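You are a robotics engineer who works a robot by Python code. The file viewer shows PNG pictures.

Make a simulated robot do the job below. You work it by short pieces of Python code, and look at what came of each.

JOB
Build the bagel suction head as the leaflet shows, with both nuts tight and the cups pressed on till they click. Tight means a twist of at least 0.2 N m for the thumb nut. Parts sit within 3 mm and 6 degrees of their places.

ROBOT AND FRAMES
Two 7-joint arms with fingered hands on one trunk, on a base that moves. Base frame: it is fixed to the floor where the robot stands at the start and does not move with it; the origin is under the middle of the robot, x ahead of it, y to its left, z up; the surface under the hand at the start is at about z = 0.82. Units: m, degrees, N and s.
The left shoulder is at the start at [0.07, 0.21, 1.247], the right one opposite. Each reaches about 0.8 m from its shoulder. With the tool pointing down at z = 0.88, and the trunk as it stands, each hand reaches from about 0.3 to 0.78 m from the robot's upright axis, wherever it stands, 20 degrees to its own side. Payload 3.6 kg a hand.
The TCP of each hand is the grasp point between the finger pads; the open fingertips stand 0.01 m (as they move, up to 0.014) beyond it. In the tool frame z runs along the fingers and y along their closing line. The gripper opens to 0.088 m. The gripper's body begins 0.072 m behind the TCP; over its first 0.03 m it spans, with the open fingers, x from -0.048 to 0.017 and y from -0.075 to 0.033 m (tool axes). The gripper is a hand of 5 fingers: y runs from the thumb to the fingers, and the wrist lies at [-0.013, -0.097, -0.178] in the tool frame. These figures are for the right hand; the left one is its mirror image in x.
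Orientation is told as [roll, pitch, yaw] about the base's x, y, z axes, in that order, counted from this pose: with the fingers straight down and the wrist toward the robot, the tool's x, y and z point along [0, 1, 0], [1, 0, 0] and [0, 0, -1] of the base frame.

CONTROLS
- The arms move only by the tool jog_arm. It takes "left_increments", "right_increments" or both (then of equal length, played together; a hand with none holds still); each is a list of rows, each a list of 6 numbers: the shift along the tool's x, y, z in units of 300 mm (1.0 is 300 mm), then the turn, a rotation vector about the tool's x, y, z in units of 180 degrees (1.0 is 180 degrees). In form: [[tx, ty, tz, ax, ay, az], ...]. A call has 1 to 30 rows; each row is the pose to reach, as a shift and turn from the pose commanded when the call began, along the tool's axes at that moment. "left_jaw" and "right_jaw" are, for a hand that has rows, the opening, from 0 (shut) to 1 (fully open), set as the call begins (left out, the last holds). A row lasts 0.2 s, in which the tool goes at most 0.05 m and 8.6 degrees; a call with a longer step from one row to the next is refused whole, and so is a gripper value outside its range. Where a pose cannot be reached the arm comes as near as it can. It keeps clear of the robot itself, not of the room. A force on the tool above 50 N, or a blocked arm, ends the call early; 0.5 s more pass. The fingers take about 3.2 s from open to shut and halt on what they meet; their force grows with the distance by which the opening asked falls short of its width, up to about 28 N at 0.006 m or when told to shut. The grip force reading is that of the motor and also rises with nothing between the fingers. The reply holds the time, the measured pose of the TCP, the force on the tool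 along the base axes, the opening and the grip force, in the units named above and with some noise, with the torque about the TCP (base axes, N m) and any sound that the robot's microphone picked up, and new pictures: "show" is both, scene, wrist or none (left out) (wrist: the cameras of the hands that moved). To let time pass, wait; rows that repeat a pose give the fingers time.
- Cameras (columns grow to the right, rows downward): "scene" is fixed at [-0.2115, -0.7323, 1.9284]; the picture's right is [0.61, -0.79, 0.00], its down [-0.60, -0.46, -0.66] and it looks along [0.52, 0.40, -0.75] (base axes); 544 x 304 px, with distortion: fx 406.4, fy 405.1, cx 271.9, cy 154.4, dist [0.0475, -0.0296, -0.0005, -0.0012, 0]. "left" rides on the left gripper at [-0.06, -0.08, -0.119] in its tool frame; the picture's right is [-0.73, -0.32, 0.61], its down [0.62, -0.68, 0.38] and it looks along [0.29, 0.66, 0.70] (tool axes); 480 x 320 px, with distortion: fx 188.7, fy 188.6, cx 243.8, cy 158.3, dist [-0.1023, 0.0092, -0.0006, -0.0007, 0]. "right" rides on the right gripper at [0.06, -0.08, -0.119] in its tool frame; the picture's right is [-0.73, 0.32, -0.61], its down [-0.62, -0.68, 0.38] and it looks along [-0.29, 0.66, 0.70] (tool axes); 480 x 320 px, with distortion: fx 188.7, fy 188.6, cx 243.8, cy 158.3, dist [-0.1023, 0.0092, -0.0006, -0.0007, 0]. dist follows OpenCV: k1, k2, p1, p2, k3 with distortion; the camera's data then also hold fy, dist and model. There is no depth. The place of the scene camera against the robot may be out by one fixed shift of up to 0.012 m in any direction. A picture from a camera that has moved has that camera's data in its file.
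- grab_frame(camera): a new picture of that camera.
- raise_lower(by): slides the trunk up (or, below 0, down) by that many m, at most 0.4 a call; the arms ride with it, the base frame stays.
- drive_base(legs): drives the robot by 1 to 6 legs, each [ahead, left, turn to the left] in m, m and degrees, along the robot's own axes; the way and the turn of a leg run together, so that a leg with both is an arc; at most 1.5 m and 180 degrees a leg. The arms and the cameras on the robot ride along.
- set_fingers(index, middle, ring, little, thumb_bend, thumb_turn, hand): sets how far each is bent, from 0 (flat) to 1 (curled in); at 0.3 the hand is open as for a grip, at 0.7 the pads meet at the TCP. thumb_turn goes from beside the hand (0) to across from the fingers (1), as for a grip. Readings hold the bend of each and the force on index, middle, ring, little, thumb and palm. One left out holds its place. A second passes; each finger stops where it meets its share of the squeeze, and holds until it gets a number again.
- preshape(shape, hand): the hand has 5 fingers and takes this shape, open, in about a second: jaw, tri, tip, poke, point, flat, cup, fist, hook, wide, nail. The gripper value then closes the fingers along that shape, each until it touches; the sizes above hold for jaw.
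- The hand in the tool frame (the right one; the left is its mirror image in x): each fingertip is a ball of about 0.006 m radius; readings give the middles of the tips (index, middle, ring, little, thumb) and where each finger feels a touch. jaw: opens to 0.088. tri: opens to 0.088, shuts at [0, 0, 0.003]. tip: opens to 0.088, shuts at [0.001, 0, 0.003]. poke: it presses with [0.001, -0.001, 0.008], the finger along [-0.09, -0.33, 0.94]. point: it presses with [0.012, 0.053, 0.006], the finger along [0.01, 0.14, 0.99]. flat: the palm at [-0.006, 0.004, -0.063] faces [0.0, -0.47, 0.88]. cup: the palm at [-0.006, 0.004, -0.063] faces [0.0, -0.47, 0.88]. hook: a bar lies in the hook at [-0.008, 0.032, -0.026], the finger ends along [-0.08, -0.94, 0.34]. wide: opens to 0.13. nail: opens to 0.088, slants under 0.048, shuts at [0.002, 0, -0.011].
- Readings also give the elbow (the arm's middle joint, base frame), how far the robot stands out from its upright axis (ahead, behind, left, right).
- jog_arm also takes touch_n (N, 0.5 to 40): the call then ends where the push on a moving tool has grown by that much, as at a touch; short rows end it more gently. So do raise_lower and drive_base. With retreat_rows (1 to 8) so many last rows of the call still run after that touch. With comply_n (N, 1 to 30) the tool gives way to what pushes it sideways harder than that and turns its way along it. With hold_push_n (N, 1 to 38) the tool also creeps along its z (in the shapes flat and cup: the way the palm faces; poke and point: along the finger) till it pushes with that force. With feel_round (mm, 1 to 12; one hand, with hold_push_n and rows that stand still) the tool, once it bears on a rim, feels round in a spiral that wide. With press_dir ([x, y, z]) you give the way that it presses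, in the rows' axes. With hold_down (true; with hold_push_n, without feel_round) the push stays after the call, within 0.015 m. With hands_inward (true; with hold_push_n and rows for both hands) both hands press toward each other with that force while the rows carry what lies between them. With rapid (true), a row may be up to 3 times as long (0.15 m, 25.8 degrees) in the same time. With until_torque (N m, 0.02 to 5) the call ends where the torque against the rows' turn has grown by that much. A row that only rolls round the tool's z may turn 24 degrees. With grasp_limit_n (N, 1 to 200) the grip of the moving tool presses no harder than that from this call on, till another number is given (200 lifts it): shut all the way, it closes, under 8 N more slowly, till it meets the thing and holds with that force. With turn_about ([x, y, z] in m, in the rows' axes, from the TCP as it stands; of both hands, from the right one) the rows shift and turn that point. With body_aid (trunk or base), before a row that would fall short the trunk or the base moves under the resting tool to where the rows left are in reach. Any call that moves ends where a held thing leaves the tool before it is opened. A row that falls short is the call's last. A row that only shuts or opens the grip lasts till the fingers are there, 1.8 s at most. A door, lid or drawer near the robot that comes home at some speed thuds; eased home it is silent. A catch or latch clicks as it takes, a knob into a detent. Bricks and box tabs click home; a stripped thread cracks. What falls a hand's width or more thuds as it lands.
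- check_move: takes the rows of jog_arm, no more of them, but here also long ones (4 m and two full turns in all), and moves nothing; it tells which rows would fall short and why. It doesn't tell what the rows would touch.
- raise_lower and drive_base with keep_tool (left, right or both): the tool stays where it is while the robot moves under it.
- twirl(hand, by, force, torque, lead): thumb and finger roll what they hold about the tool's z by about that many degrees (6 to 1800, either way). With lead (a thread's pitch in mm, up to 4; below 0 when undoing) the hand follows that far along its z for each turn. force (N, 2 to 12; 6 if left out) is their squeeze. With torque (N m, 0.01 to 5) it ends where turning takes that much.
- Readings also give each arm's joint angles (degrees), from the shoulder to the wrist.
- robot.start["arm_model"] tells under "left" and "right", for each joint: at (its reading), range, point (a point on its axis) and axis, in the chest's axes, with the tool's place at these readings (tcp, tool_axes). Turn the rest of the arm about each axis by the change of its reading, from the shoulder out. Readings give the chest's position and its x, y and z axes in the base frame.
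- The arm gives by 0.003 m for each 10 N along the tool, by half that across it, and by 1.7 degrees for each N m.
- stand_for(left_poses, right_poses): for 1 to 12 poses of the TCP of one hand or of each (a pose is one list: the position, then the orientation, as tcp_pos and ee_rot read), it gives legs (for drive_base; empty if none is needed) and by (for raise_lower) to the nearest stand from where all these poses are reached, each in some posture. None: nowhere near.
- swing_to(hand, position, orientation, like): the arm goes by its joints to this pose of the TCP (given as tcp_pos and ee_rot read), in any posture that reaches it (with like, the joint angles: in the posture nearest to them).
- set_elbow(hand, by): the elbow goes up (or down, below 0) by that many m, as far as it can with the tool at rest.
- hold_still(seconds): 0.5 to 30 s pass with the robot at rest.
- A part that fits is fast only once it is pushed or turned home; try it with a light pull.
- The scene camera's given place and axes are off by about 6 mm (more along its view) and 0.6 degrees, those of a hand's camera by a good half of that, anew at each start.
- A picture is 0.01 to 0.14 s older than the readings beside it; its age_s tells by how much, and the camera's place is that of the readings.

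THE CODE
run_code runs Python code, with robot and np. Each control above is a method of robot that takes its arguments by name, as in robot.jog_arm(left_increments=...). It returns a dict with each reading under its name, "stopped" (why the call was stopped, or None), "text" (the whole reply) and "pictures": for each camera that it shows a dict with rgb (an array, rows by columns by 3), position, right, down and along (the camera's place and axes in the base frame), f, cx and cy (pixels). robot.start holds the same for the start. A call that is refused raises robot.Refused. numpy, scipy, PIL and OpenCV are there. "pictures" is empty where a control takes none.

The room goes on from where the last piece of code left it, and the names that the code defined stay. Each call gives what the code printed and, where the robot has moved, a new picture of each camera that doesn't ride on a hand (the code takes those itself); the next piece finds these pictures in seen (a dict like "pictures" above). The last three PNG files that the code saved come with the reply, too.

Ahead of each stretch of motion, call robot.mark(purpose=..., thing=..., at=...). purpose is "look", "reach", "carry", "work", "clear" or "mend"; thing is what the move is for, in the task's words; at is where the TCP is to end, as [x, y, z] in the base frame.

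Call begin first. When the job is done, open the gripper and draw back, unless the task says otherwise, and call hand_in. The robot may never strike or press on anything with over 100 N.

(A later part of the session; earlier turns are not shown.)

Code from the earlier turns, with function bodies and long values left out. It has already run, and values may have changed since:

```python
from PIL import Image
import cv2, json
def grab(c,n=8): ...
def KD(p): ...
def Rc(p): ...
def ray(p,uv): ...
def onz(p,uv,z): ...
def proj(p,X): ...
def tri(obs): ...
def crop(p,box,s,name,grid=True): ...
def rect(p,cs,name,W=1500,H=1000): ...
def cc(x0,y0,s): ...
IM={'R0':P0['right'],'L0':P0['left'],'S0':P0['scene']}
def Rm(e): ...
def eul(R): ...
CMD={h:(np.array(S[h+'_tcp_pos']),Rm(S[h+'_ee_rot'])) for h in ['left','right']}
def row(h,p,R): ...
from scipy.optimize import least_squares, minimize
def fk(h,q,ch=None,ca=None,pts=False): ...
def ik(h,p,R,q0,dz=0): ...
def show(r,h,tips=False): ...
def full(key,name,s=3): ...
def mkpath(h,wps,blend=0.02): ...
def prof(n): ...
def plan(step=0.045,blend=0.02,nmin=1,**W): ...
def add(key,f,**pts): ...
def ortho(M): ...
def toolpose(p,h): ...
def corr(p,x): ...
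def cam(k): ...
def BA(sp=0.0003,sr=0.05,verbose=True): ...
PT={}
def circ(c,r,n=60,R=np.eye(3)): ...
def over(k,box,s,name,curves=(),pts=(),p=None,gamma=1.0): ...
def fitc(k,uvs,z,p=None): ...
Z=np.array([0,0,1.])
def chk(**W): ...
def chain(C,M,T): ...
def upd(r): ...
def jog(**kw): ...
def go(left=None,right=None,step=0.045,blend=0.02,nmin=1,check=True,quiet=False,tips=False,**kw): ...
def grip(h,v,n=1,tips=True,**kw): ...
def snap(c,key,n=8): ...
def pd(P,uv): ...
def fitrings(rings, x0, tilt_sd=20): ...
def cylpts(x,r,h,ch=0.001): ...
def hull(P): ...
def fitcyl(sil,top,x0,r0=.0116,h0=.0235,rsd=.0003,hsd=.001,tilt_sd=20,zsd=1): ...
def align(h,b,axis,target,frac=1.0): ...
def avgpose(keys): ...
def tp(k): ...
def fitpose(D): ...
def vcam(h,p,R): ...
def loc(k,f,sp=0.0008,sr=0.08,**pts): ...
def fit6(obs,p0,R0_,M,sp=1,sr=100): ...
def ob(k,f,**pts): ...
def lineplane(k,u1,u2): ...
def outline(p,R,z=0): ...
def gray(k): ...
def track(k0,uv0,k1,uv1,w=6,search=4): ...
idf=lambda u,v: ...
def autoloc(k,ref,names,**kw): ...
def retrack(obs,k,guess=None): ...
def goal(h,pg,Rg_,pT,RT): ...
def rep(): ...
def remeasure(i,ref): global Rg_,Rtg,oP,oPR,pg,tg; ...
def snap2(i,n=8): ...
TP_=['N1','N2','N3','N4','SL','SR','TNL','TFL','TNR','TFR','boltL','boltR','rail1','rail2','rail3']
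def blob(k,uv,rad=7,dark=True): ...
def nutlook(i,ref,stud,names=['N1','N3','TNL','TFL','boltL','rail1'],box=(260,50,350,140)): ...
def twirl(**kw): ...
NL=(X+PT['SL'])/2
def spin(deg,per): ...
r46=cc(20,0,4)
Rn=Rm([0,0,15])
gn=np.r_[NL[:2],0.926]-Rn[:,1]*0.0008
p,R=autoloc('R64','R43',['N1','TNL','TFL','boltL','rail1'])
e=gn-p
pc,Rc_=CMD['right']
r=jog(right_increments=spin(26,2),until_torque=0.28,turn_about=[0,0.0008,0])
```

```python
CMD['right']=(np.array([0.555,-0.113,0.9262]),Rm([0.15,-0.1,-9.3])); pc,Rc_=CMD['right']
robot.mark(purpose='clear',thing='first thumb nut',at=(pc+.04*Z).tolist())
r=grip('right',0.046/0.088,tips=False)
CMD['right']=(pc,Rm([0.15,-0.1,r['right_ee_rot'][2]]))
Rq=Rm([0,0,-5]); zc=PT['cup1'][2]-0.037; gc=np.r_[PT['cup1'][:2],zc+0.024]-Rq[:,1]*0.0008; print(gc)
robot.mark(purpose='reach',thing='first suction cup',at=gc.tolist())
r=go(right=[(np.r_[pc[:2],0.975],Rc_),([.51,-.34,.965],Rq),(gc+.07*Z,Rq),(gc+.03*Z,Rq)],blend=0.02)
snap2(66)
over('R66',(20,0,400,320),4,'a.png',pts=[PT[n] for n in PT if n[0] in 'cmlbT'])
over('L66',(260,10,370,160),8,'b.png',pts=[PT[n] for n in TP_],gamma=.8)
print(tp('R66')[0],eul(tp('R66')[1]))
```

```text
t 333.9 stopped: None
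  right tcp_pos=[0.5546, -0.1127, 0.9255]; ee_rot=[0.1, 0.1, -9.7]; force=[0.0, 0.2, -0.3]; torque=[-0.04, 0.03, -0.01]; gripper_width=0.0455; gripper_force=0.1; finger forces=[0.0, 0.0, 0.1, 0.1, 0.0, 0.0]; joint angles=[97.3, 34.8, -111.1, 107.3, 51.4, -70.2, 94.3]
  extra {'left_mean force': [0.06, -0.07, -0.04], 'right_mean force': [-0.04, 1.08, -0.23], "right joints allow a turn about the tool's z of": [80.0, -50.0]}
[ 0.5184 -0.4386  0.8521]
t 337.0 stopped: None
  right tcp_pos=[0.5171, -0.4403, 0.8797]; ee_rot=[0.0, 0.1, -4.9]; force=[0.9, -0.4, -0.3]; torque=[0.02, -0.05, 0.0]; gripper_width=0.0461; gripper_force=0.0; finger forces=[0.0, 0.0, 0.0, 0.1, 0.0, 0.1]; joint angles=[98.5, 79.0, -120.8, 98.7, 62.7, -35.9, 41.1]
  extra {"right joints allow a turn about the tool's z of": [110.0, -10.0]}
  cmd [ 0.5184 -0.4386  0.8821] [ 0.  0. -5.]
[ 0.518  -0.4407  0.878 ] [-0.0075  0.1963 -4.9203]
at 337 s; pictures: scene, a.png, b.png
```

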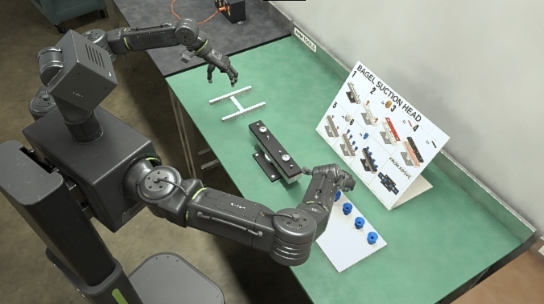

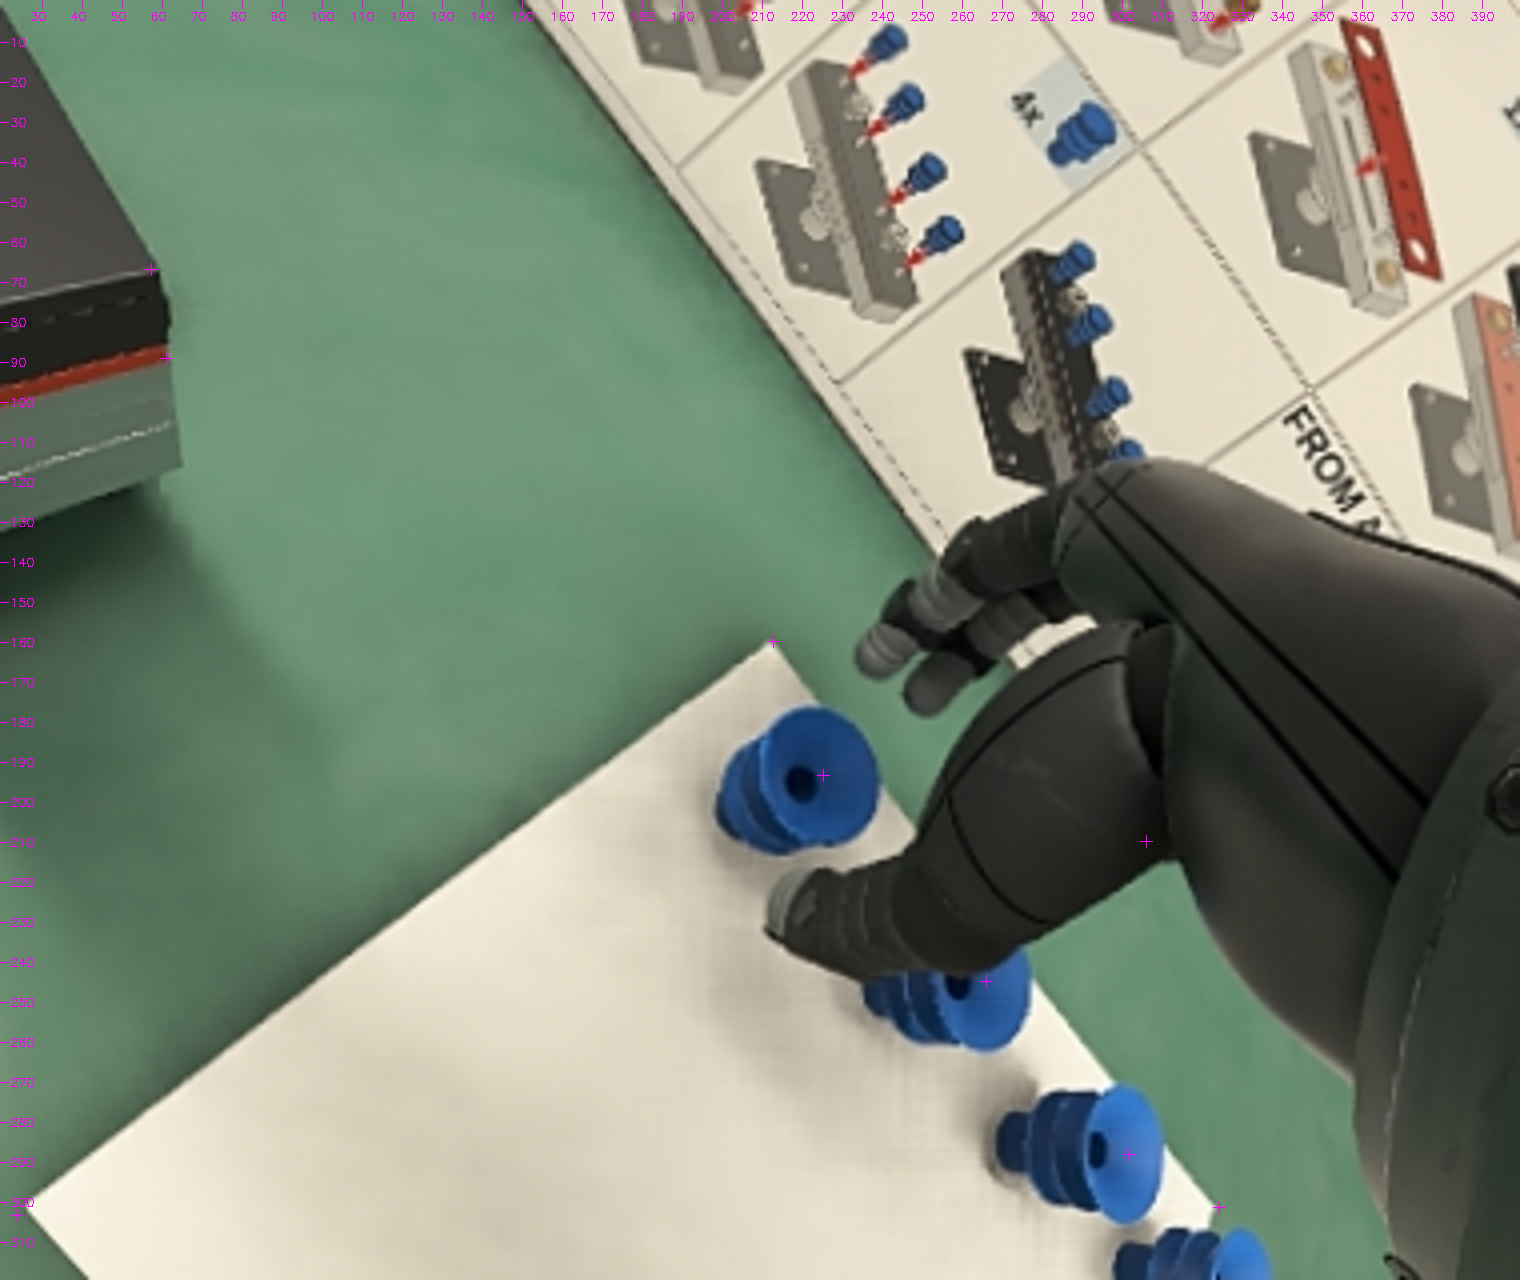

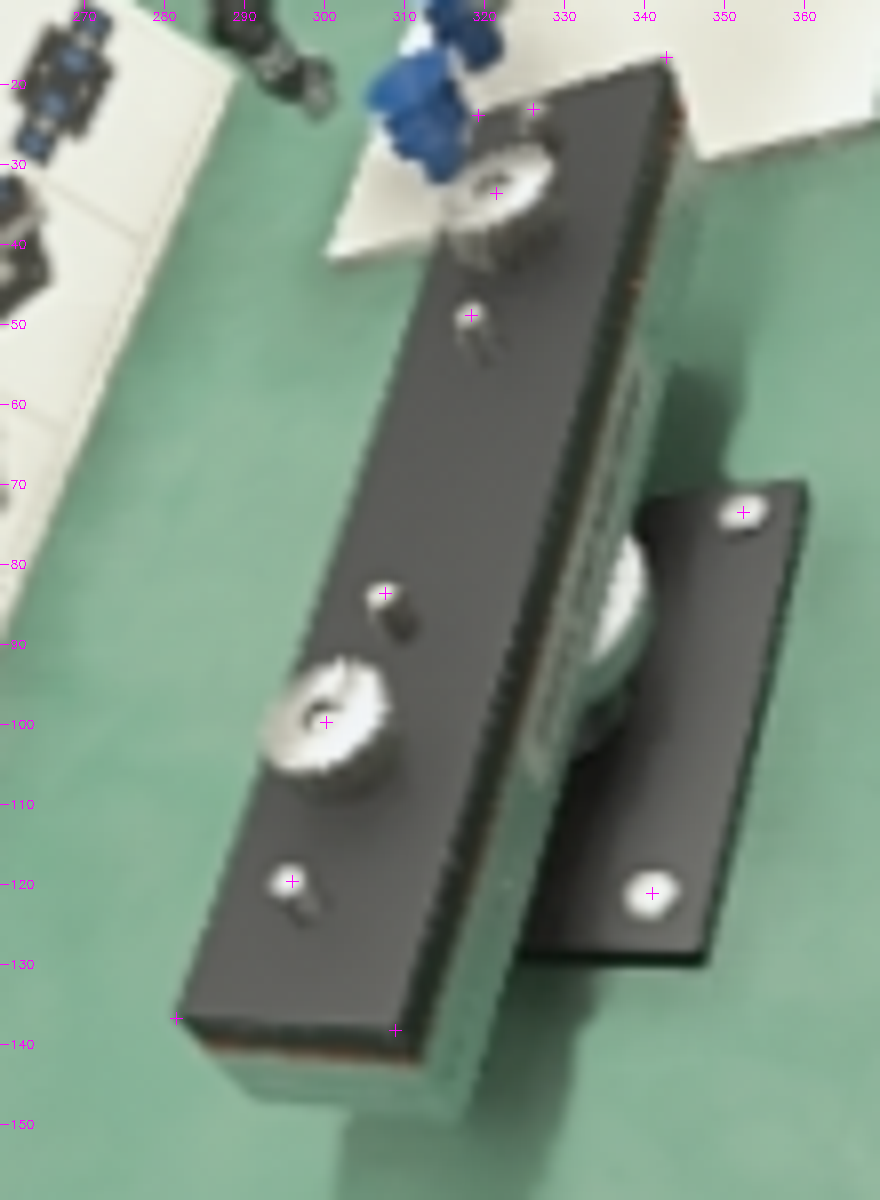

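```python
add('R66',r46,cup1=(820,776),cup3=(1124,1153),matFL=(770,640),matNL=(21,1208),TFR=(156,266),bodyFR=(168,359))
BA(0.0008,0.08,False)
p,R=tp('R66'); print(p,eul(R),[PT['cup%d'%i] for i in(1,2,3,4)])
for n,uv in[('cup1',(800,783)),('cup3',(1098,1151))]:
    print([(h,(onz(cam('R66'),r46(*uv),PT[n][2]-h)-PT[n])[:2].round(4)) for h in(.005,.006,.007,.008)])
zc=PT['cup1'][2]-0.037; gc=np.r_[PT['cup1'][:2],zc+0.024]-Rq[:,1]*0.0008
pc,Rc_=CMD['right']; T=pc+gc-p
r=go(right=[(T+.02*Z,Rc_),(T,Rc_)],step=0.012,blend=0.004,right_jaw=0.040/0.088)
snap('right','R67'); p,R=autoloc('R67','R66',['matFL','matNL','cup3','TFR']); e=gc-p; print(R.T@e)
CUP=[(0,.0073),(.011,.0073),(.017,.014),(.0255,.014),(.037,.0155)]
over('R67',(180,140,300,260),8,'a.png',[circ(np.r_[PT['cup1'][:2],zc+z],r_) for z,r_ in CUP],gamma=.8)
```

```text
right [4.1641 1.9274 0.8333] [ 0.2586 -0.0613 -0.0397] sd [0.4297 0.3732 0.8739]
left [-2.5667 -3.3333  6.6825] [-0.0225 -0.0813  0.0271] sd [0.4262 0.4086 0.9646]
scene [ 1.4187  0.9673 -3.8771] [-0.2641  0.2047  0.0129] sd [4.5883 4.2444 2.5942]
rms 0.46533568997407343
[ 0.5175 -0.441   0.8788] [-0.0552  0.1906 -4.8825] [array([ 0.519 , -0.4388,  0.8649]), array([ 0.4969, -0.4944,  0.8649]), array([ 0.4744, -0.55  ,  0.8649]), array([ 0.451 , -0.6056,  0.8649])]
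[(0.005, array([-0.0015,  0.0016])), (0.006, array([-0.001 ,  0.0012])), (0.007, array([-0.0005,  0.0008])), (0.008, array([0.0001, 0.0004]))]
[(0.005, array([-0.0009,  0.0039])), (0.006, array([-0.0007,  0.0027])), (0.007, array([-0.0004,  0.0015])), (0.008, array([-0.0002,  0.0003]))]
t 338.2 stopped: None
  right tcp_pos=[0.5171, -0.4382, 0.8532]; ee_rot=[0.0, 0.1, -4.9]; force=[0.1, -0.2, -0.3]; torque=[-0.01, -0.03, 0.0]; gripper_width=0.0403; gripper_force=0.0; finger forces=[0.0, 0.0, 0.0, 0.0, 0.0, 0.1]; joint angles=[94.5, 77.1, -121.3, 97.1, 58.6, -32.2, 45.6]
  extra {"right joints allow a turn about the tool's z of": [110.0, -10.0]}
  cmd [ 0.5191 -0.4363  0.8553] [ 0.  0. -5.]
loc R67 [ 0.5174 -0.4381  0.8534] [-0.15  0.16 -4.95] res [-0.4  0.  -0.4  0.   0.6 -0.4  0.2  0.4]
[-0.0005  0.0009  0.0015]
at 338 s; pictures: scene, a.png
```

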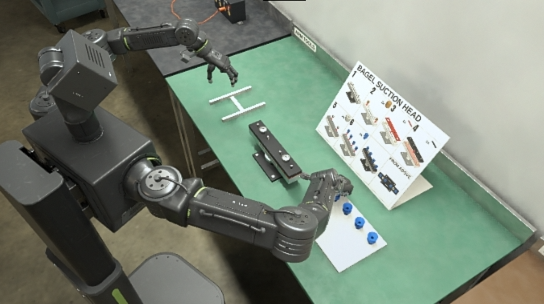

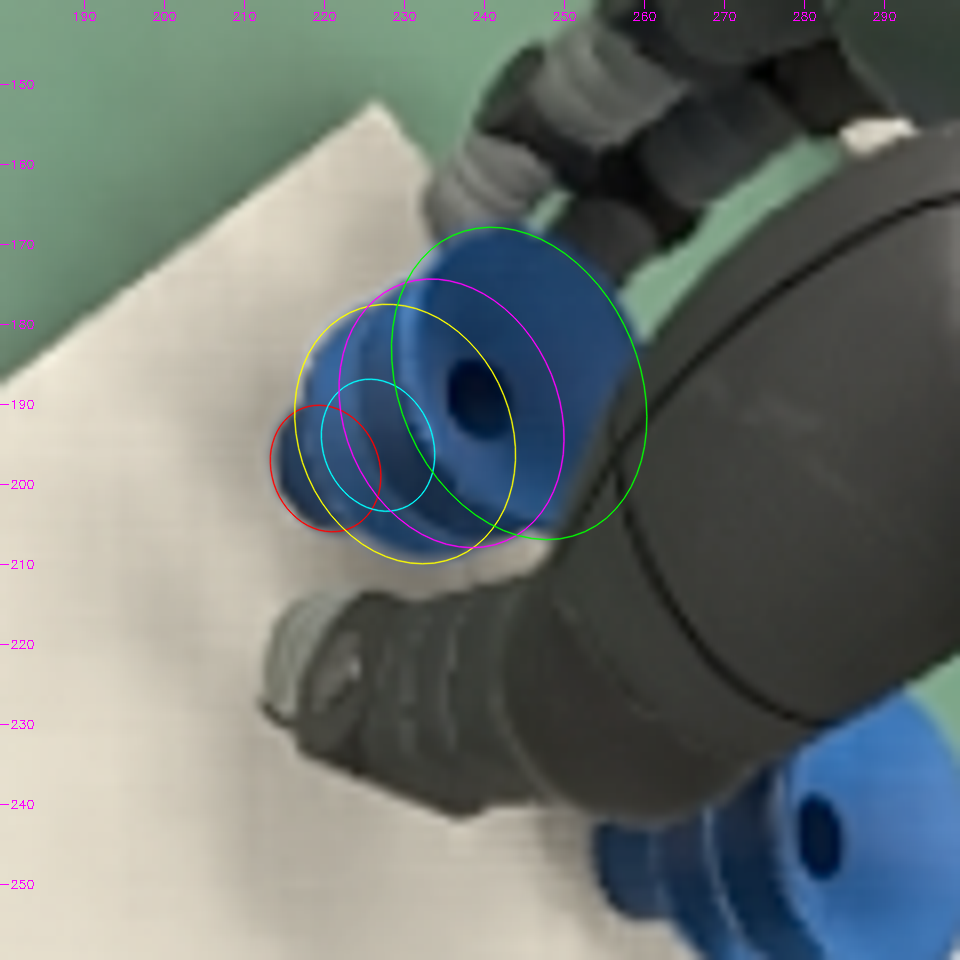

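```python
snap('right','R68'); full('R68','a.png',3)
```

```text
at 338 s; pictures: a.png
```

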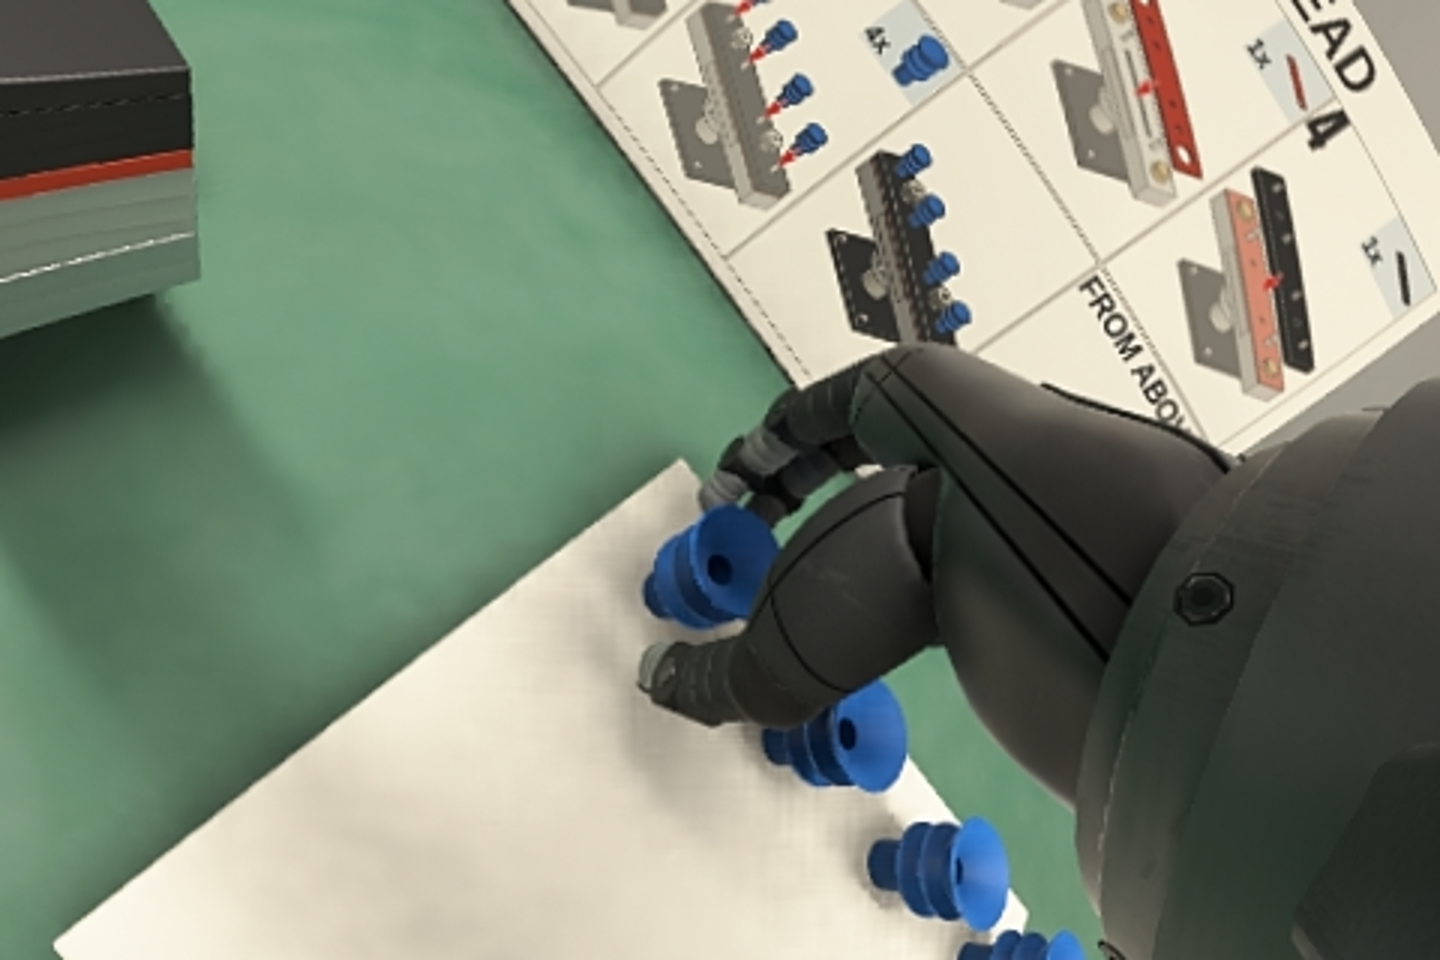

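```python
pc,Rc_=CMD['right']
r=jog(right_increments=[row('right',pc+e*.85,Rc_)]*5,right_jaw=0.0175/0.088,grasp_limit_n=14); show(r,'right',True)
print(r['text'])
snap('right','R69'); autoloc('R69','R67',['matFL','matNL','cup3','TFR'])
def cupc(b,R=np.eye(3)): return [circ(np.array(b)+R[:,2]*h,r_,60,R) for h,r_ in CUP]
b1=np.r_[PT['cup1'][:2],0.8279]
over('R69',(190,130,300,260),8,'a.png',cupc(b1),gamma=.7)
crop(IM['R69'],(190,130,300,260),8,'b.png')
```

```text
t 339.7 stopped: None
  right tcp_pos=[0.5171, -0.4387, 0.8533]; ee_rot=[0.0, 0.1, -4.9]; force=[0.4, -0.9, 0.4]; torque=[-0.01, -0.01, 0.04]; gripper_width=0.0229; gripper_force=10.1; finger forces=[4.2, 5.5, 0.0, 0.0, 9.1, 0.0]; joint angles=[94.2, 76.9, -121.3, 96.8, 58.4, -32.0, 45.8]; fingertips=[[0.0069, 0.0171, 0.0037], [-0.0068, 0.0171, 0.0034], [-0.0208, -0.0063, -0.0484], [-0.0299, -0.007, -0.0546], [0.0007, -0.0168, 0.0021]]; bend=[0.6, 0.6, 0.97, 0.99, 0.59, 1.0]
  extra {'left_mean force': [-0.15, -0.07, 0.07], 'right_mean force': [-0.09, -0.12, 0.14], 'right_touch': [[0.0061, 0.0121, 0.0022], [-0.0054, 0.0139, 0.0031], None, None, [0.0, -0.013, 0.0032]], "right joints allow a turn about the tool's z of": [120.0, -10.0]}
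time: 339.7
left_tcp_pos: [0.5659, 0.0716, 1.0368]
left_ee_rot: [0.0, -0.2, -61.6]
left_force: [0.0, -0.8, -0.1]
left_mean force: [-0.15, -0.07, 0.07]
left_torque: [-0.01, 0.01, 0.0]
left_gripper_width: 0.0667
left_gripper_force: 0.0
left_shape: tri
left_bend: [0.4, 0.4, 0.95, 0.96, 0.4, 0.98]
left_finger forces: [0.0, 0.0, 0.0, 0.0, 0.0, 0.0]
left_fingertips: [[-0.0069, 0.0386, 0.0037], [0.0077, 0.0391, 0.0033], [0.0211, -0.0063, -0.0472], [0.0294, -0.0067, -0.0521], [-0.0002, -0.0401, 0.0035]]
left_joint angles: [88.0, 38.0, -79.7, 91.2, 94.5, -62.2, -9.8]
left_elbow: [0.3288, 0.3795, 1.1681]
right_tcp_pos: [0.5171, -0.4387, 0.8533]
right_ee_rot: [0.0, 0.1, -4.9]
right_force: [0.4, -0.9, 0.4]
right_mean force: [-0.09, -0.12, 0.14]
right_torque: [-0.01, -0.01, 0.04]
right_gripper_width: 0.0229
right_gripper_force: 10.1
right_shape: tri
right_bend: [0.6, 0.6, 0.97, 0.99, 0.59, 1.0]
right_finger forces: [4.2, 5.5, 0.0, 0.0, 9.1, 0.0]
right_fingertips: [[0.0069, 0.0171, 0.0037], [-0.0068, 0.0171, 0.0034], [-0.0208, -0.0063, -0.0484], [-0.0299, -0.007, -0.0546], [0.0007, -0.0168, 0.0021]]
right_touch: [[0.0061, 0.0121, 0.0022], [-0.0054, 0.0139, 0.0031], -, -, [0.0, -0.013, 0.0032]]
right_joint angles: [94.2, 76.9, -121.3, 96.8, 58.4, -32.0, 45.8]
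right_elbow: [0.1643, -0.5027, 1.1662]
right joints allow a turn about the tool's z of: [120.0, -10.0]
trunk travel left (down, up): [-0.707, 0.233]
robot x, y, heading: [-0.0011, -0.0008, 0.1]
stands out: [0.62, 0.267, 0.446, 0.568]
chest position: [0.003, -0.001, 1.174]
chest axes: [[1.0, 0.0, -0.0029], [0.0, 1.0, 0.001], [0.0029, -0.001, 1.0]]
loc R69 [ 0.5178 -0.4385  0.852 ] [-0.2   0.06 -4.93] res [-0.2 -0.  -0.   0.1  0.  -0.   0.1  0. ]
at 340 s; pictures: scene, a.png, b.png
```

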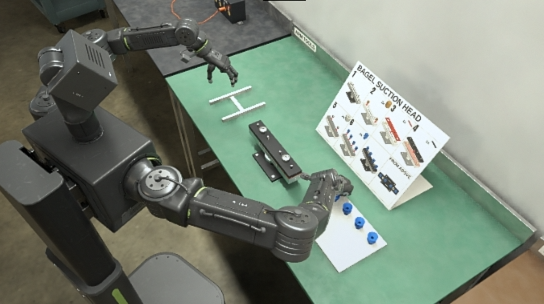

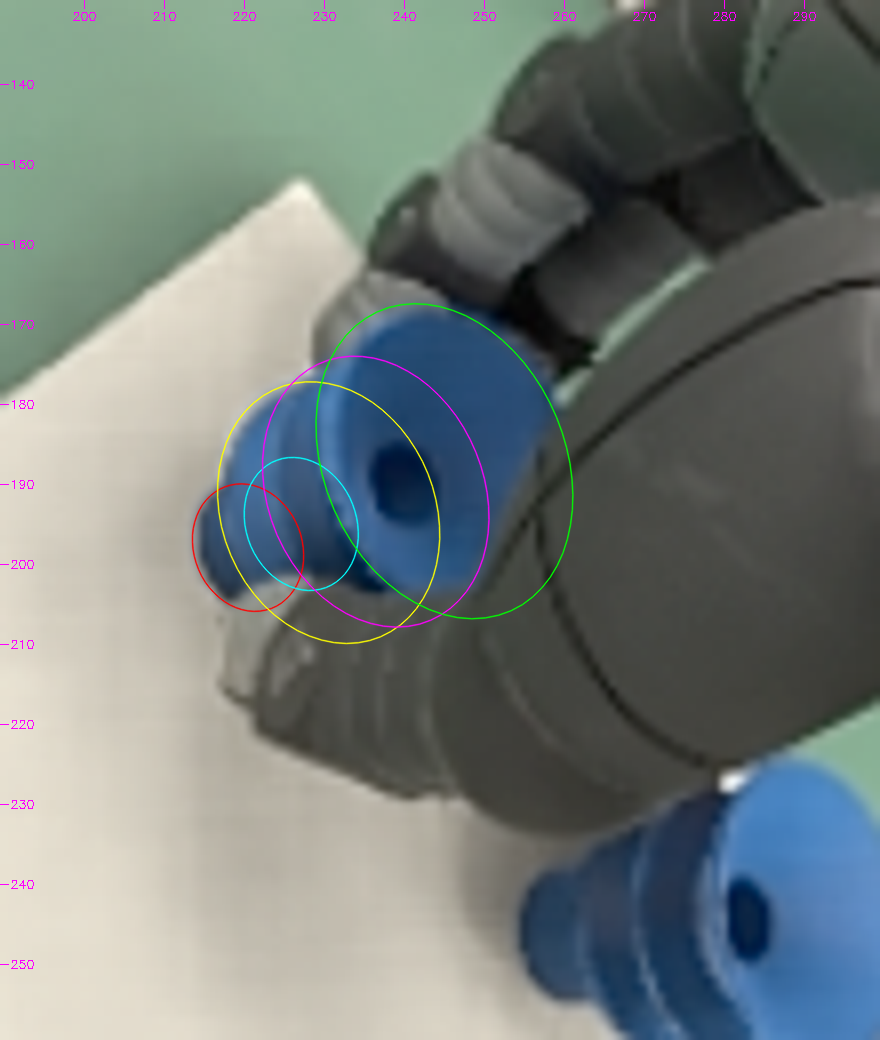

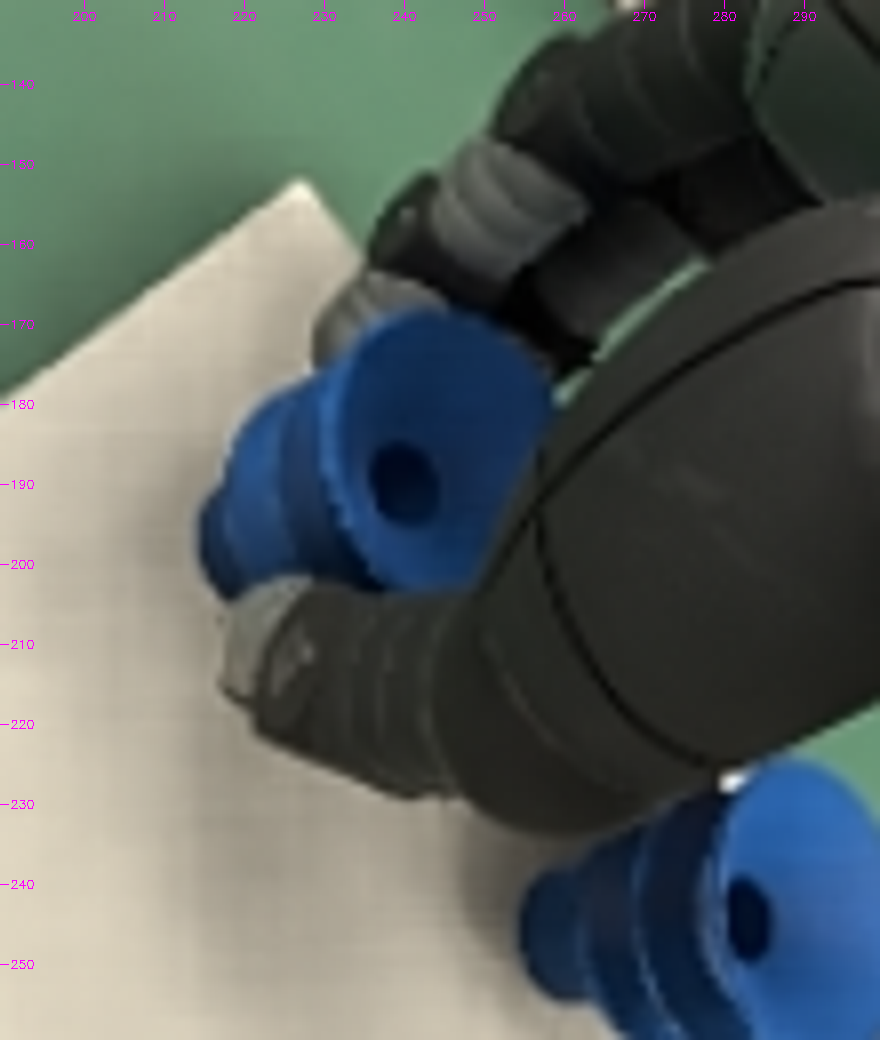

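```python
p,R=tp('R69'); offc=R.T@(b1-p); print(offc)
def tool_uv(k,X):
    p,R=tp(k); return R.T@(X-p)
hole69=blob('R69',(240,190),7); print(hole69)
R0=Rm([0,0,0]); pc,Rc_=CMD['right']
hv=PT['N1']+[0,0,0.008]-R0@offc; print(hv)
robot.mark(purpose='carry',thing='first suction cup',at=[float(hv[0]),float(hv[1]),0.936])
r=go(right=[(pc+[0,0,0.05],Rc_),(np.array([0.522,-0.385,0.968]),Rm([0,0,-3])),(np.array([0.535,-0.29,0.985]),R0),(hv+[-0.002,-0.012,0.026],R0),(hv,R0)],step=0.04,tips=True)
snap2(70); autoloc('R70','R37',['N1','N3','TNL','TFL','boltL','rail1'])
full('R70','a.png',3); full('L70','b.png',3)
```

```text
[-0.0001  0.0013  0.0241]
[239.9603 189.6546]
[ 0.5657 -0.081   0.9569]
t 343.6 stopped: None
  right tcp_pos=[0.566, -0.0813, 0.9538]; ee_rot=[0.1, 0.2, 0.0]; force=[-0.3, 0.2, -0.4]; torque=[-0.02, 0.06, 0.0]; gripper_width=0.022; gripper_force=9.8; finger forces=[4.0, 6.0, 0.0, 0.0, 9.0, 0.0]; joint angles=[99.6, 32.1, -108.8, 104.3, 56.5, -66.1, 83.6]; fingertips=[[0.0075, 0.0162, 0.0032], [-0.0068, 0.0171, 0.0034], [-0.0212, -0.0038, -0.0548], [-0.0309, -0.0049, -0.0588], [-0.0002, -0.0175, 0.0017]]; bend=[0.61, 0.6, 1.0, 1.0, 0.6, 1.0]
  extra {'right_touch': [[0.0047, 0.0127, 0.0036], [-0.0055, 0.0145, 0.0034], None, None, [-0.0003, -0.0142, 0.0025]], "right joints allow a turn about the tool's z of": [80.0, -120.0]}
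  cmd [ 0.5657 -0.081   0.9569] [-0.  0. -0.]
  lost N1 0.4
loc R70 [ 0.5647 -0.0822  0.9543] [0.11 0.23 0.  ] res [ 0.3  0.1  0.4  0.4 -0.4 -0.6 -0.1 -0.1 -0.1  0.1]
at 344 s; pictures: scene, a.png, b.png
```

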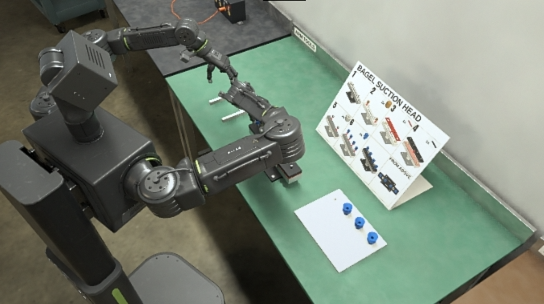

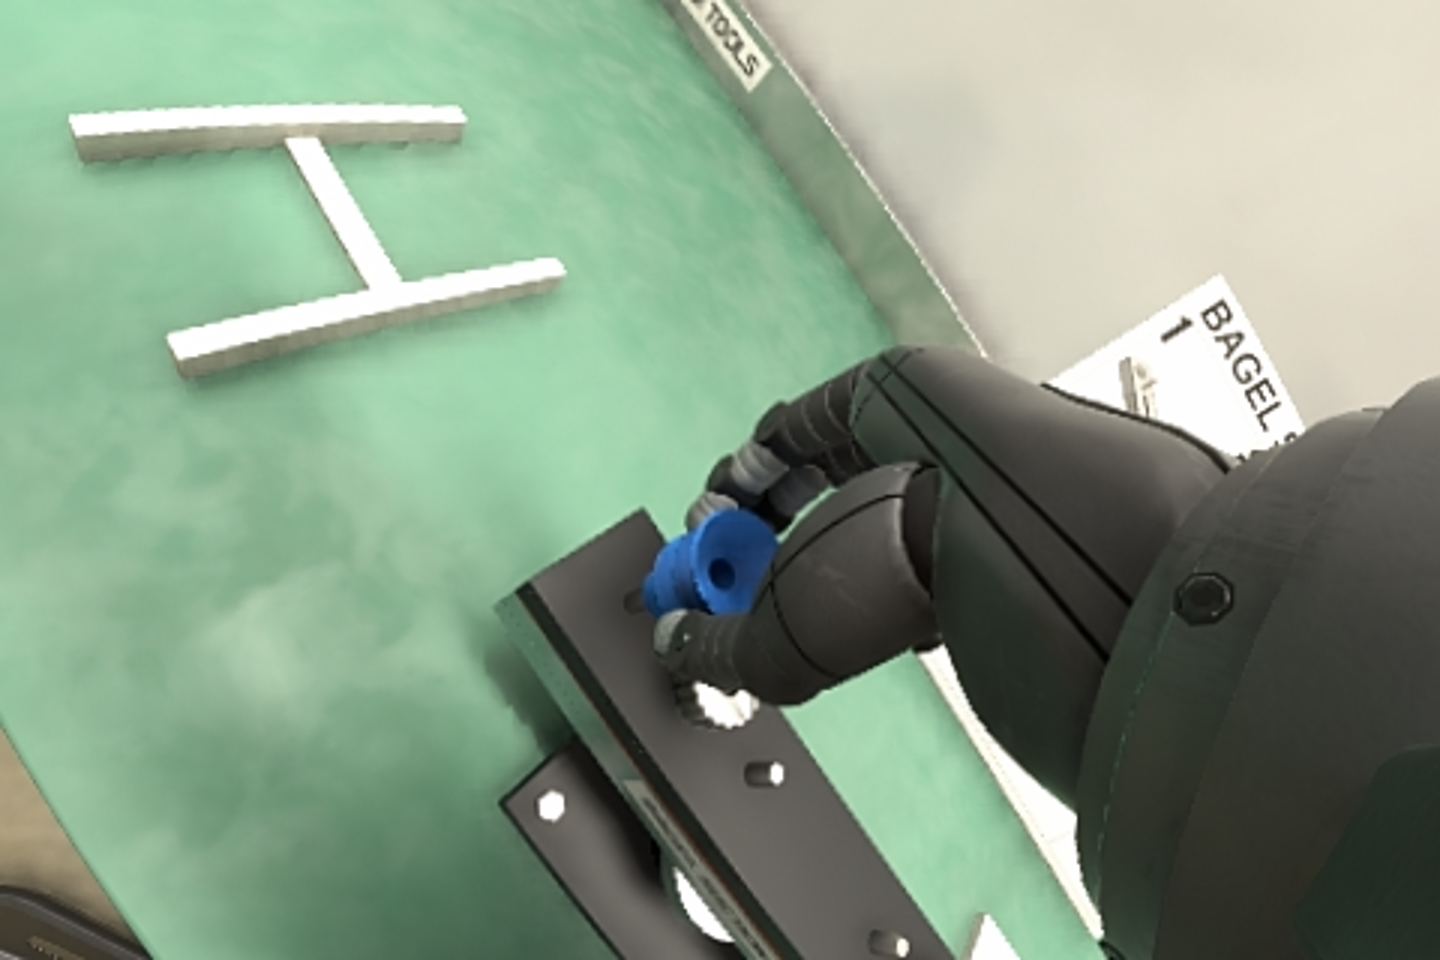

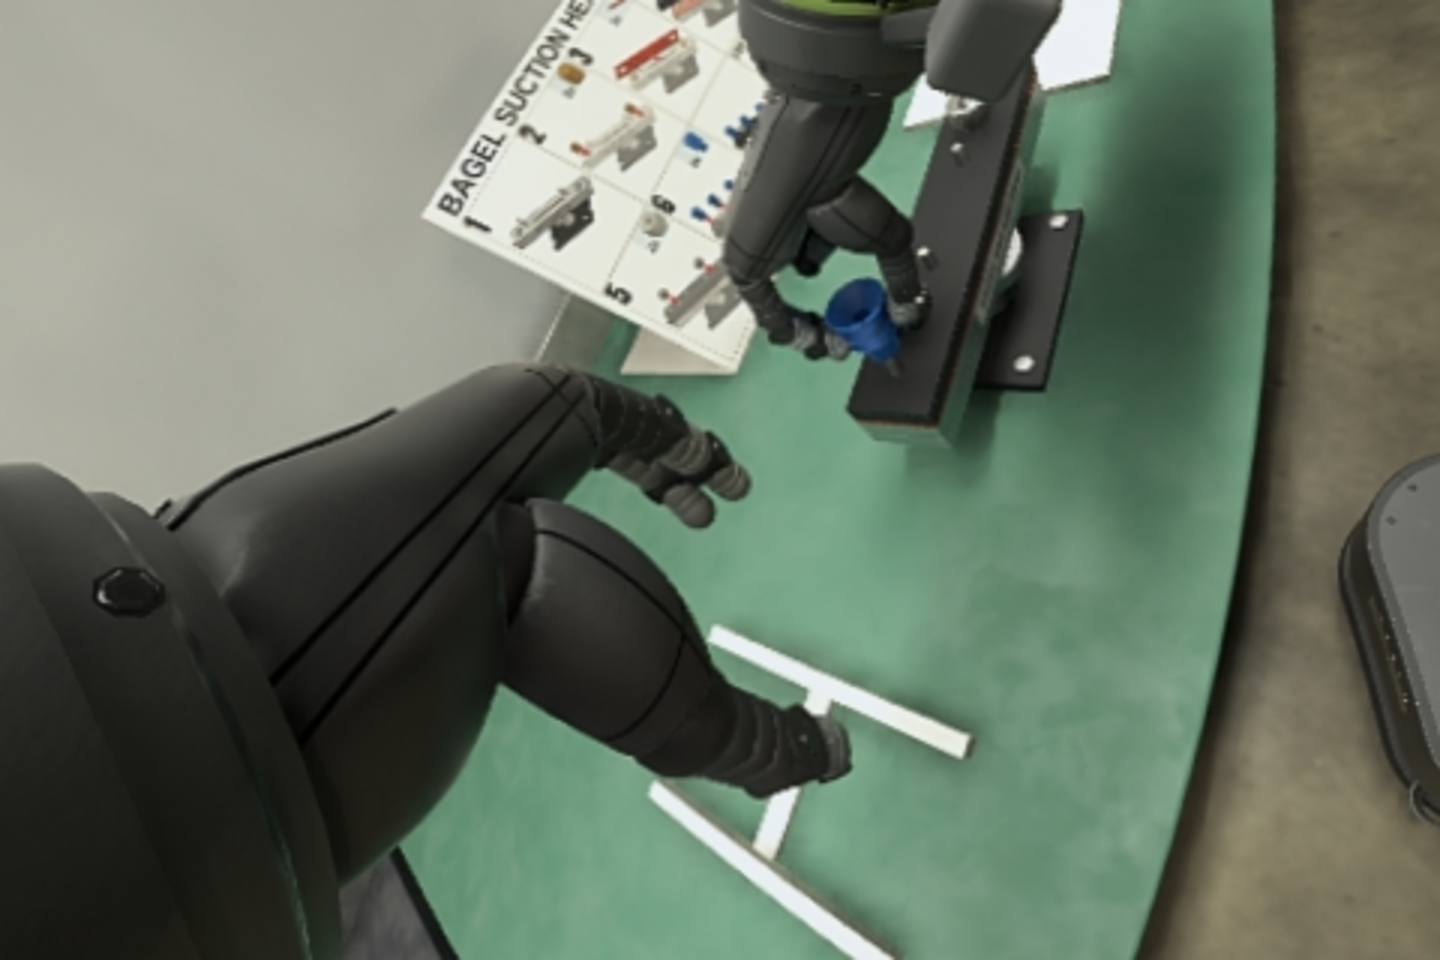

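```python
autoloc('L70','L34',['boltL','boltR','TFL','bodyNL'])
p,R=tp('R70'); b=p+R@offc; print(b,b-PT['N1'], blob('R70',(240,190),7))
def nip(n): return [circ(PT[n]-[0,0,.0125],.0035),circ(PT[n],.0035)]
over('R70',(195,155,275,225),12,'a.png',cupc(b)+nip('N1'),gamma=.6)
over('L70',(260,80,320,140),15,'b.png',cupc(b)+nip('N1'),gamma=.6)
over('L70',(260,80,320,140),15,'c.png',gamma=.6)
```

```text
loc L70 [0.5646 0.0722 1.0366] [ -0.    -0.27 -61.64] res [-0.   0.   0.1 -0.2 -0.1  0.2 -0.2  0.4]
[ 0.5659 -0.0822  0.9302] [-0.001  -0.0011  0.0054] [240.1215 190.3751]
at 344 s; pictures: a.png, b.png, c.png
```

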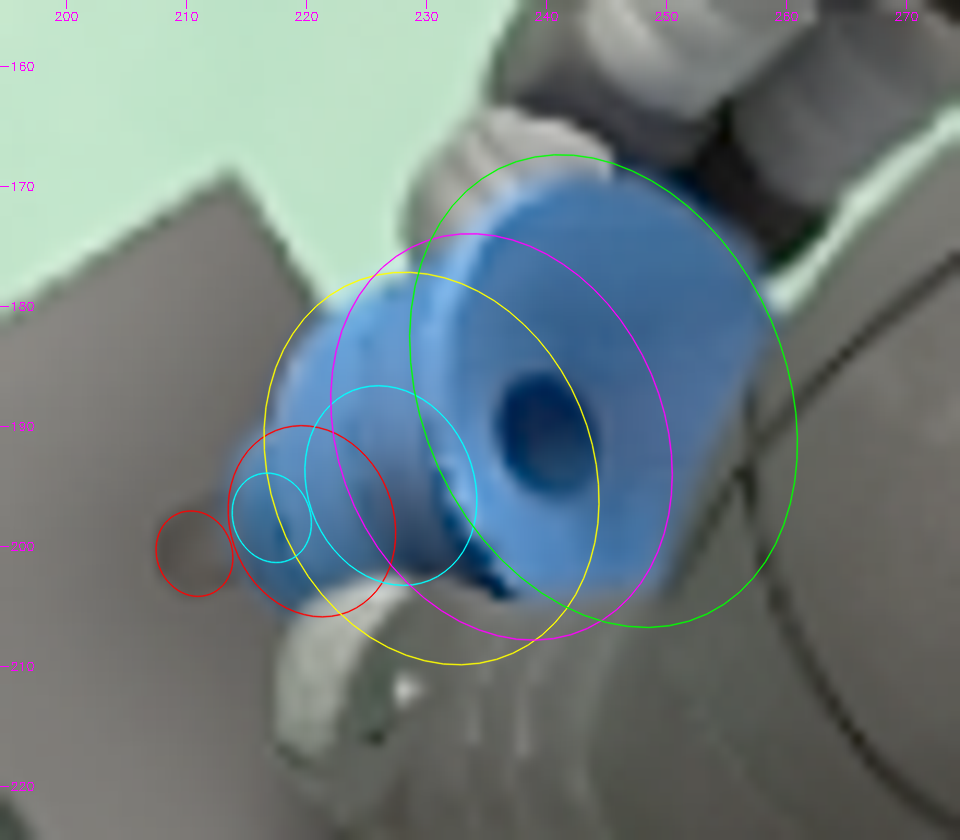

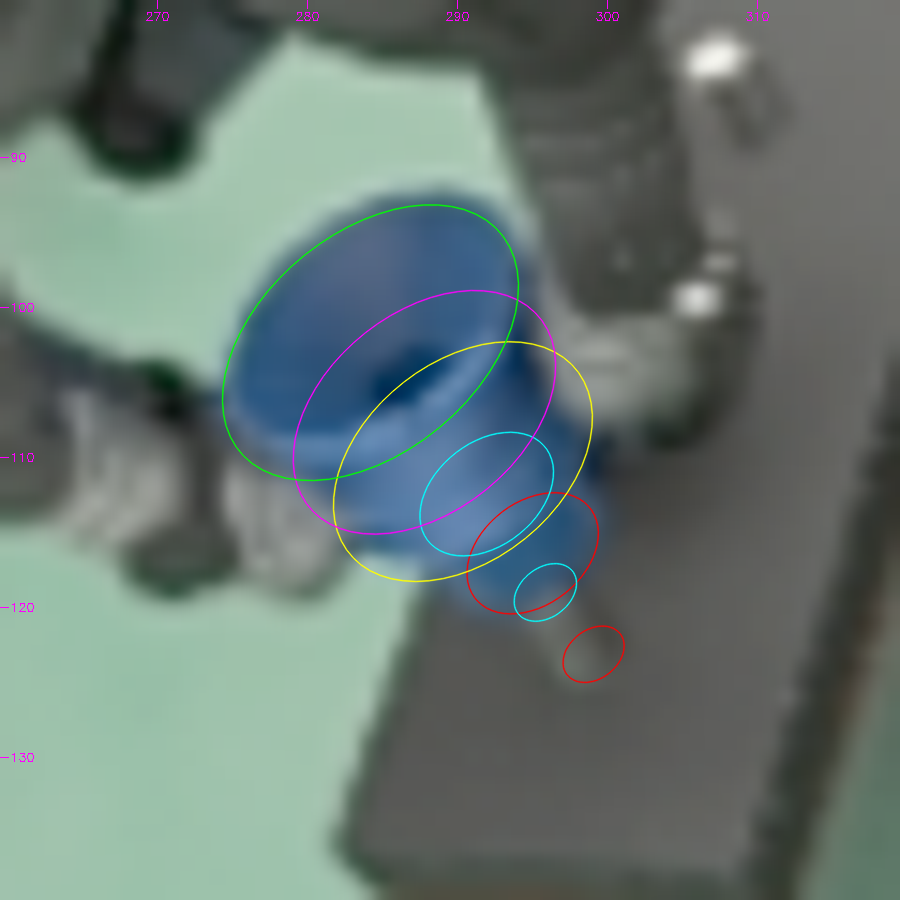

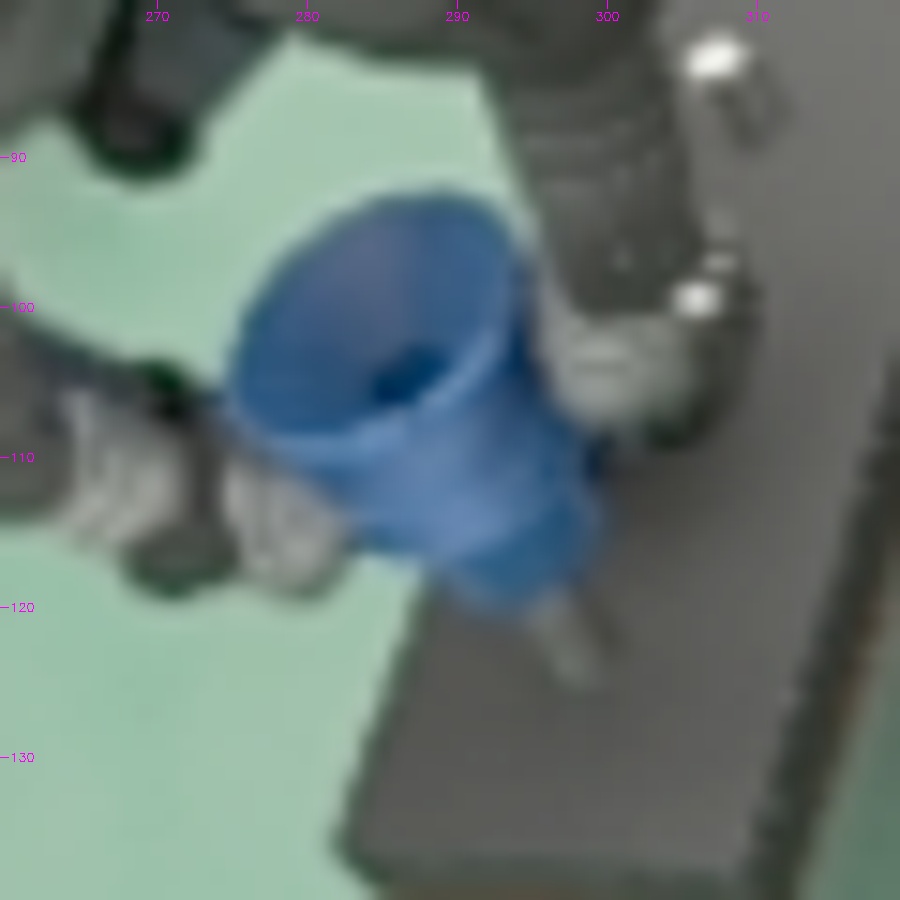

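```python
from scipy import ndimage as ndi
def bluepts(k,uv,rad,S=6):
    a=IM[k]['rgb'].astype(np.float32); x0,y0=int(uv[0]-rad),int(uv[1]-rad); x0=max(x0,0); y0=max(y0,0)
    a=a[y0:y0+2*rad,x0:x0+2*rad]; a=cv2.resize(a,None,fx=S,fy=S,interpolation=cv2.INTER_CUBIC)
    bl=a[...,2]-0.5*(a[...,0]+a[...,1])
    m=bl>22; lab,n=ndi.label(m); l=lab[int((uv[1]-y0)*S),int((uv[0]-x0)*S)]
    if l==0: l=np.argmax(np.bincount(lab.ravel())[1:])+1
    m=ndi.binary_fill_holes(lab==l)
    c=max(cv2.findContours(m.astype(np.uint8),cv2.RETR_EXTERNAL,cv2.CHAIN_APPROX_NONE)[0],key=len)[:,0].astype(float)
    cs=ndi.gaussian_filter1d(c,S,axis=0,mode='wrap'); t=np.roll(cs,-1,0)-np.roll(cs,1,0); nrm=np.c_[-t[:,1],t[:,0]]; nrm/=np.linalg.norm(nrm,axis=1)[:,None]
    if np.mean(((cs-cs.mean(0))*nrm).sum(1))<0: nrm=-nrm
    out=[]; s=np.arange(-2.5*S,2*S+1)
    for q,nn in list(zip(cs,nrm))[::S]:
        P=q+s[:,None]*nn; v=np.stack([ndi.map_coordinates(a[...,ch],[P[:,1],P[:,0]],order=1,mode='nearest') for ch in range(3)],1)
        v=(np.clip(v,0,255)/255)**1.5
        ci,co=v[:3].mean(0),v[-3:].mean(0); w=(v-ci)@(co-ci)/((co-ci)@(co-ci)+1e-9)
        j=np.argmax(w>.5)
        if j==0: continue
        sj=s[j-1]+(.5-w[j-1])/(w[j]-w[j-1]); out.append((q+sj*nn+.5)/S-.5+[x0,y0])
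    return np.array(out)
def rays(k,U):
    c=cam(k); L=[ray(c,u) for u in U]; return L[0][0],np.array([l[1] for l in L])
HS=np.linspace(0,1,149)
def silres(o,D,b,R,prof):
    hh=np.unique(np.r_[HS*prof[-1,0],prof[:,0]]); rr=np.interp(hh,prof[:,0],prof[:,1])
    o=R.T@(o-b); D=D@R; t=(hh[None]-o[2])/D[:,2:3]; X=o[0]+t*D[:,:1]; Y=o[1]+t*D[:,1:2]; rho=np.hypot(X,Y)
    g=rho-rr; j=g.argmin(1); i=np.arange(len(D)); n=np.c_[X[i,j],Y[i,j]]/rho[i,j][:,None]
    sc=np.abs(D[:,2])/np.sqrt(D[:,2]**2+((D[:,:2]*n).sum(1))**2)
    return g[i,j]*sc/t[i,j]*188.7
autoloc('R68','R67',['matFL','matNL','cup3','TFR'])
data=[]
for k in ['R66','R67','R68']:
    for n in ['cup1','cup2','cup3']:
        u=proj(cam(k),PT[n]-[0,0,.014])[0]
        if u[1]<300:
            U=bluepts(k,u,32); data.append((k,n,U)+rays(k,U))
def prof_of(x): return np.array([(0,x[0]),(x[1],x[0]),(x[2],x[3]),((x[2]+x[4])/2,x[7]),(x[4],x[3]),(x[8],x[7]),(x[5]-.001,x[6]),(x[5],x[6])])
x0=np.array([.0073,.011,.017,.0135,.0255,.037,.015,.011,.029,0,0,0,0,0,0])
def fcal(x):
    res=[]
    for k,n,U,o,D in data:
        i=int(n[-1])-1; res.append(silres(o,D,np.r_[PT[n][:2]+x[9+2*i:11+2*i],.8279],np.eye(3),prof_of(x)))
    return np.r_[np.concatenate(res),(x-x0)/.004]
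s=least_squares(fcal,x0,x_scale=.001,loss='cauchy',f_scale=.4); print(s.x, np.median(np.abs(s.fun)))
PROF=prof_of(s.x); print(PROF)
def cupc(b,R=np.eye(3)): return [circ(np.array(b)+R[:,2]*h,r_,60,R) for h,r_ in PROF[[0,1,2,4,7]]]
def dots(name,U,box,S,col=(255,255,255)):
    a=np.array(Image.open(name))
    for u in U: cv2.circle(a,tuple(np.int32((u-box[:2]+.5)*S)),2,col,-1)
    Image.fromarray(a).save(name)
box=(195,155,345,320)
over('R68',box,6,'a.png',sum([cupc(np.r_[PT[n][:2]+s.x[9+2*i:11+2*i],.8279]) for i,n in enumerate(['cup1','cup2','cup3'])],[]),gamma=.7)
for d in data:
    if d[0]=='R68': dots('a.png',d[2],box,6,(255,128,0))
xcal=s.x
```

```text
loc R68 [ 0.5174 -0.4382  0.8534] [-0.12  0.1  -4.95] res [-0.1  0.  -0.   0.1  0.  -0.1  0.   0.1]
[ 0.0076  0.0099  0.0174  0.014   0.0265  0.0379  0.0151  0.0102  0.0289  0.0004 -0.0004  0.     -0.0007 -0.0001 -0.0005] 0.20516250982723014
[[0.     0.0076]
 [0.0099 0.0076]
 [0.0174 0.014 ]
 [0.0219 0.0102]
 [0.0265 0.014 ]
 [0.0289 0.0102]
 [0.0369 0.0151]
 [0.0379 0.0151]]
at 344 s; pictures: a.png
```

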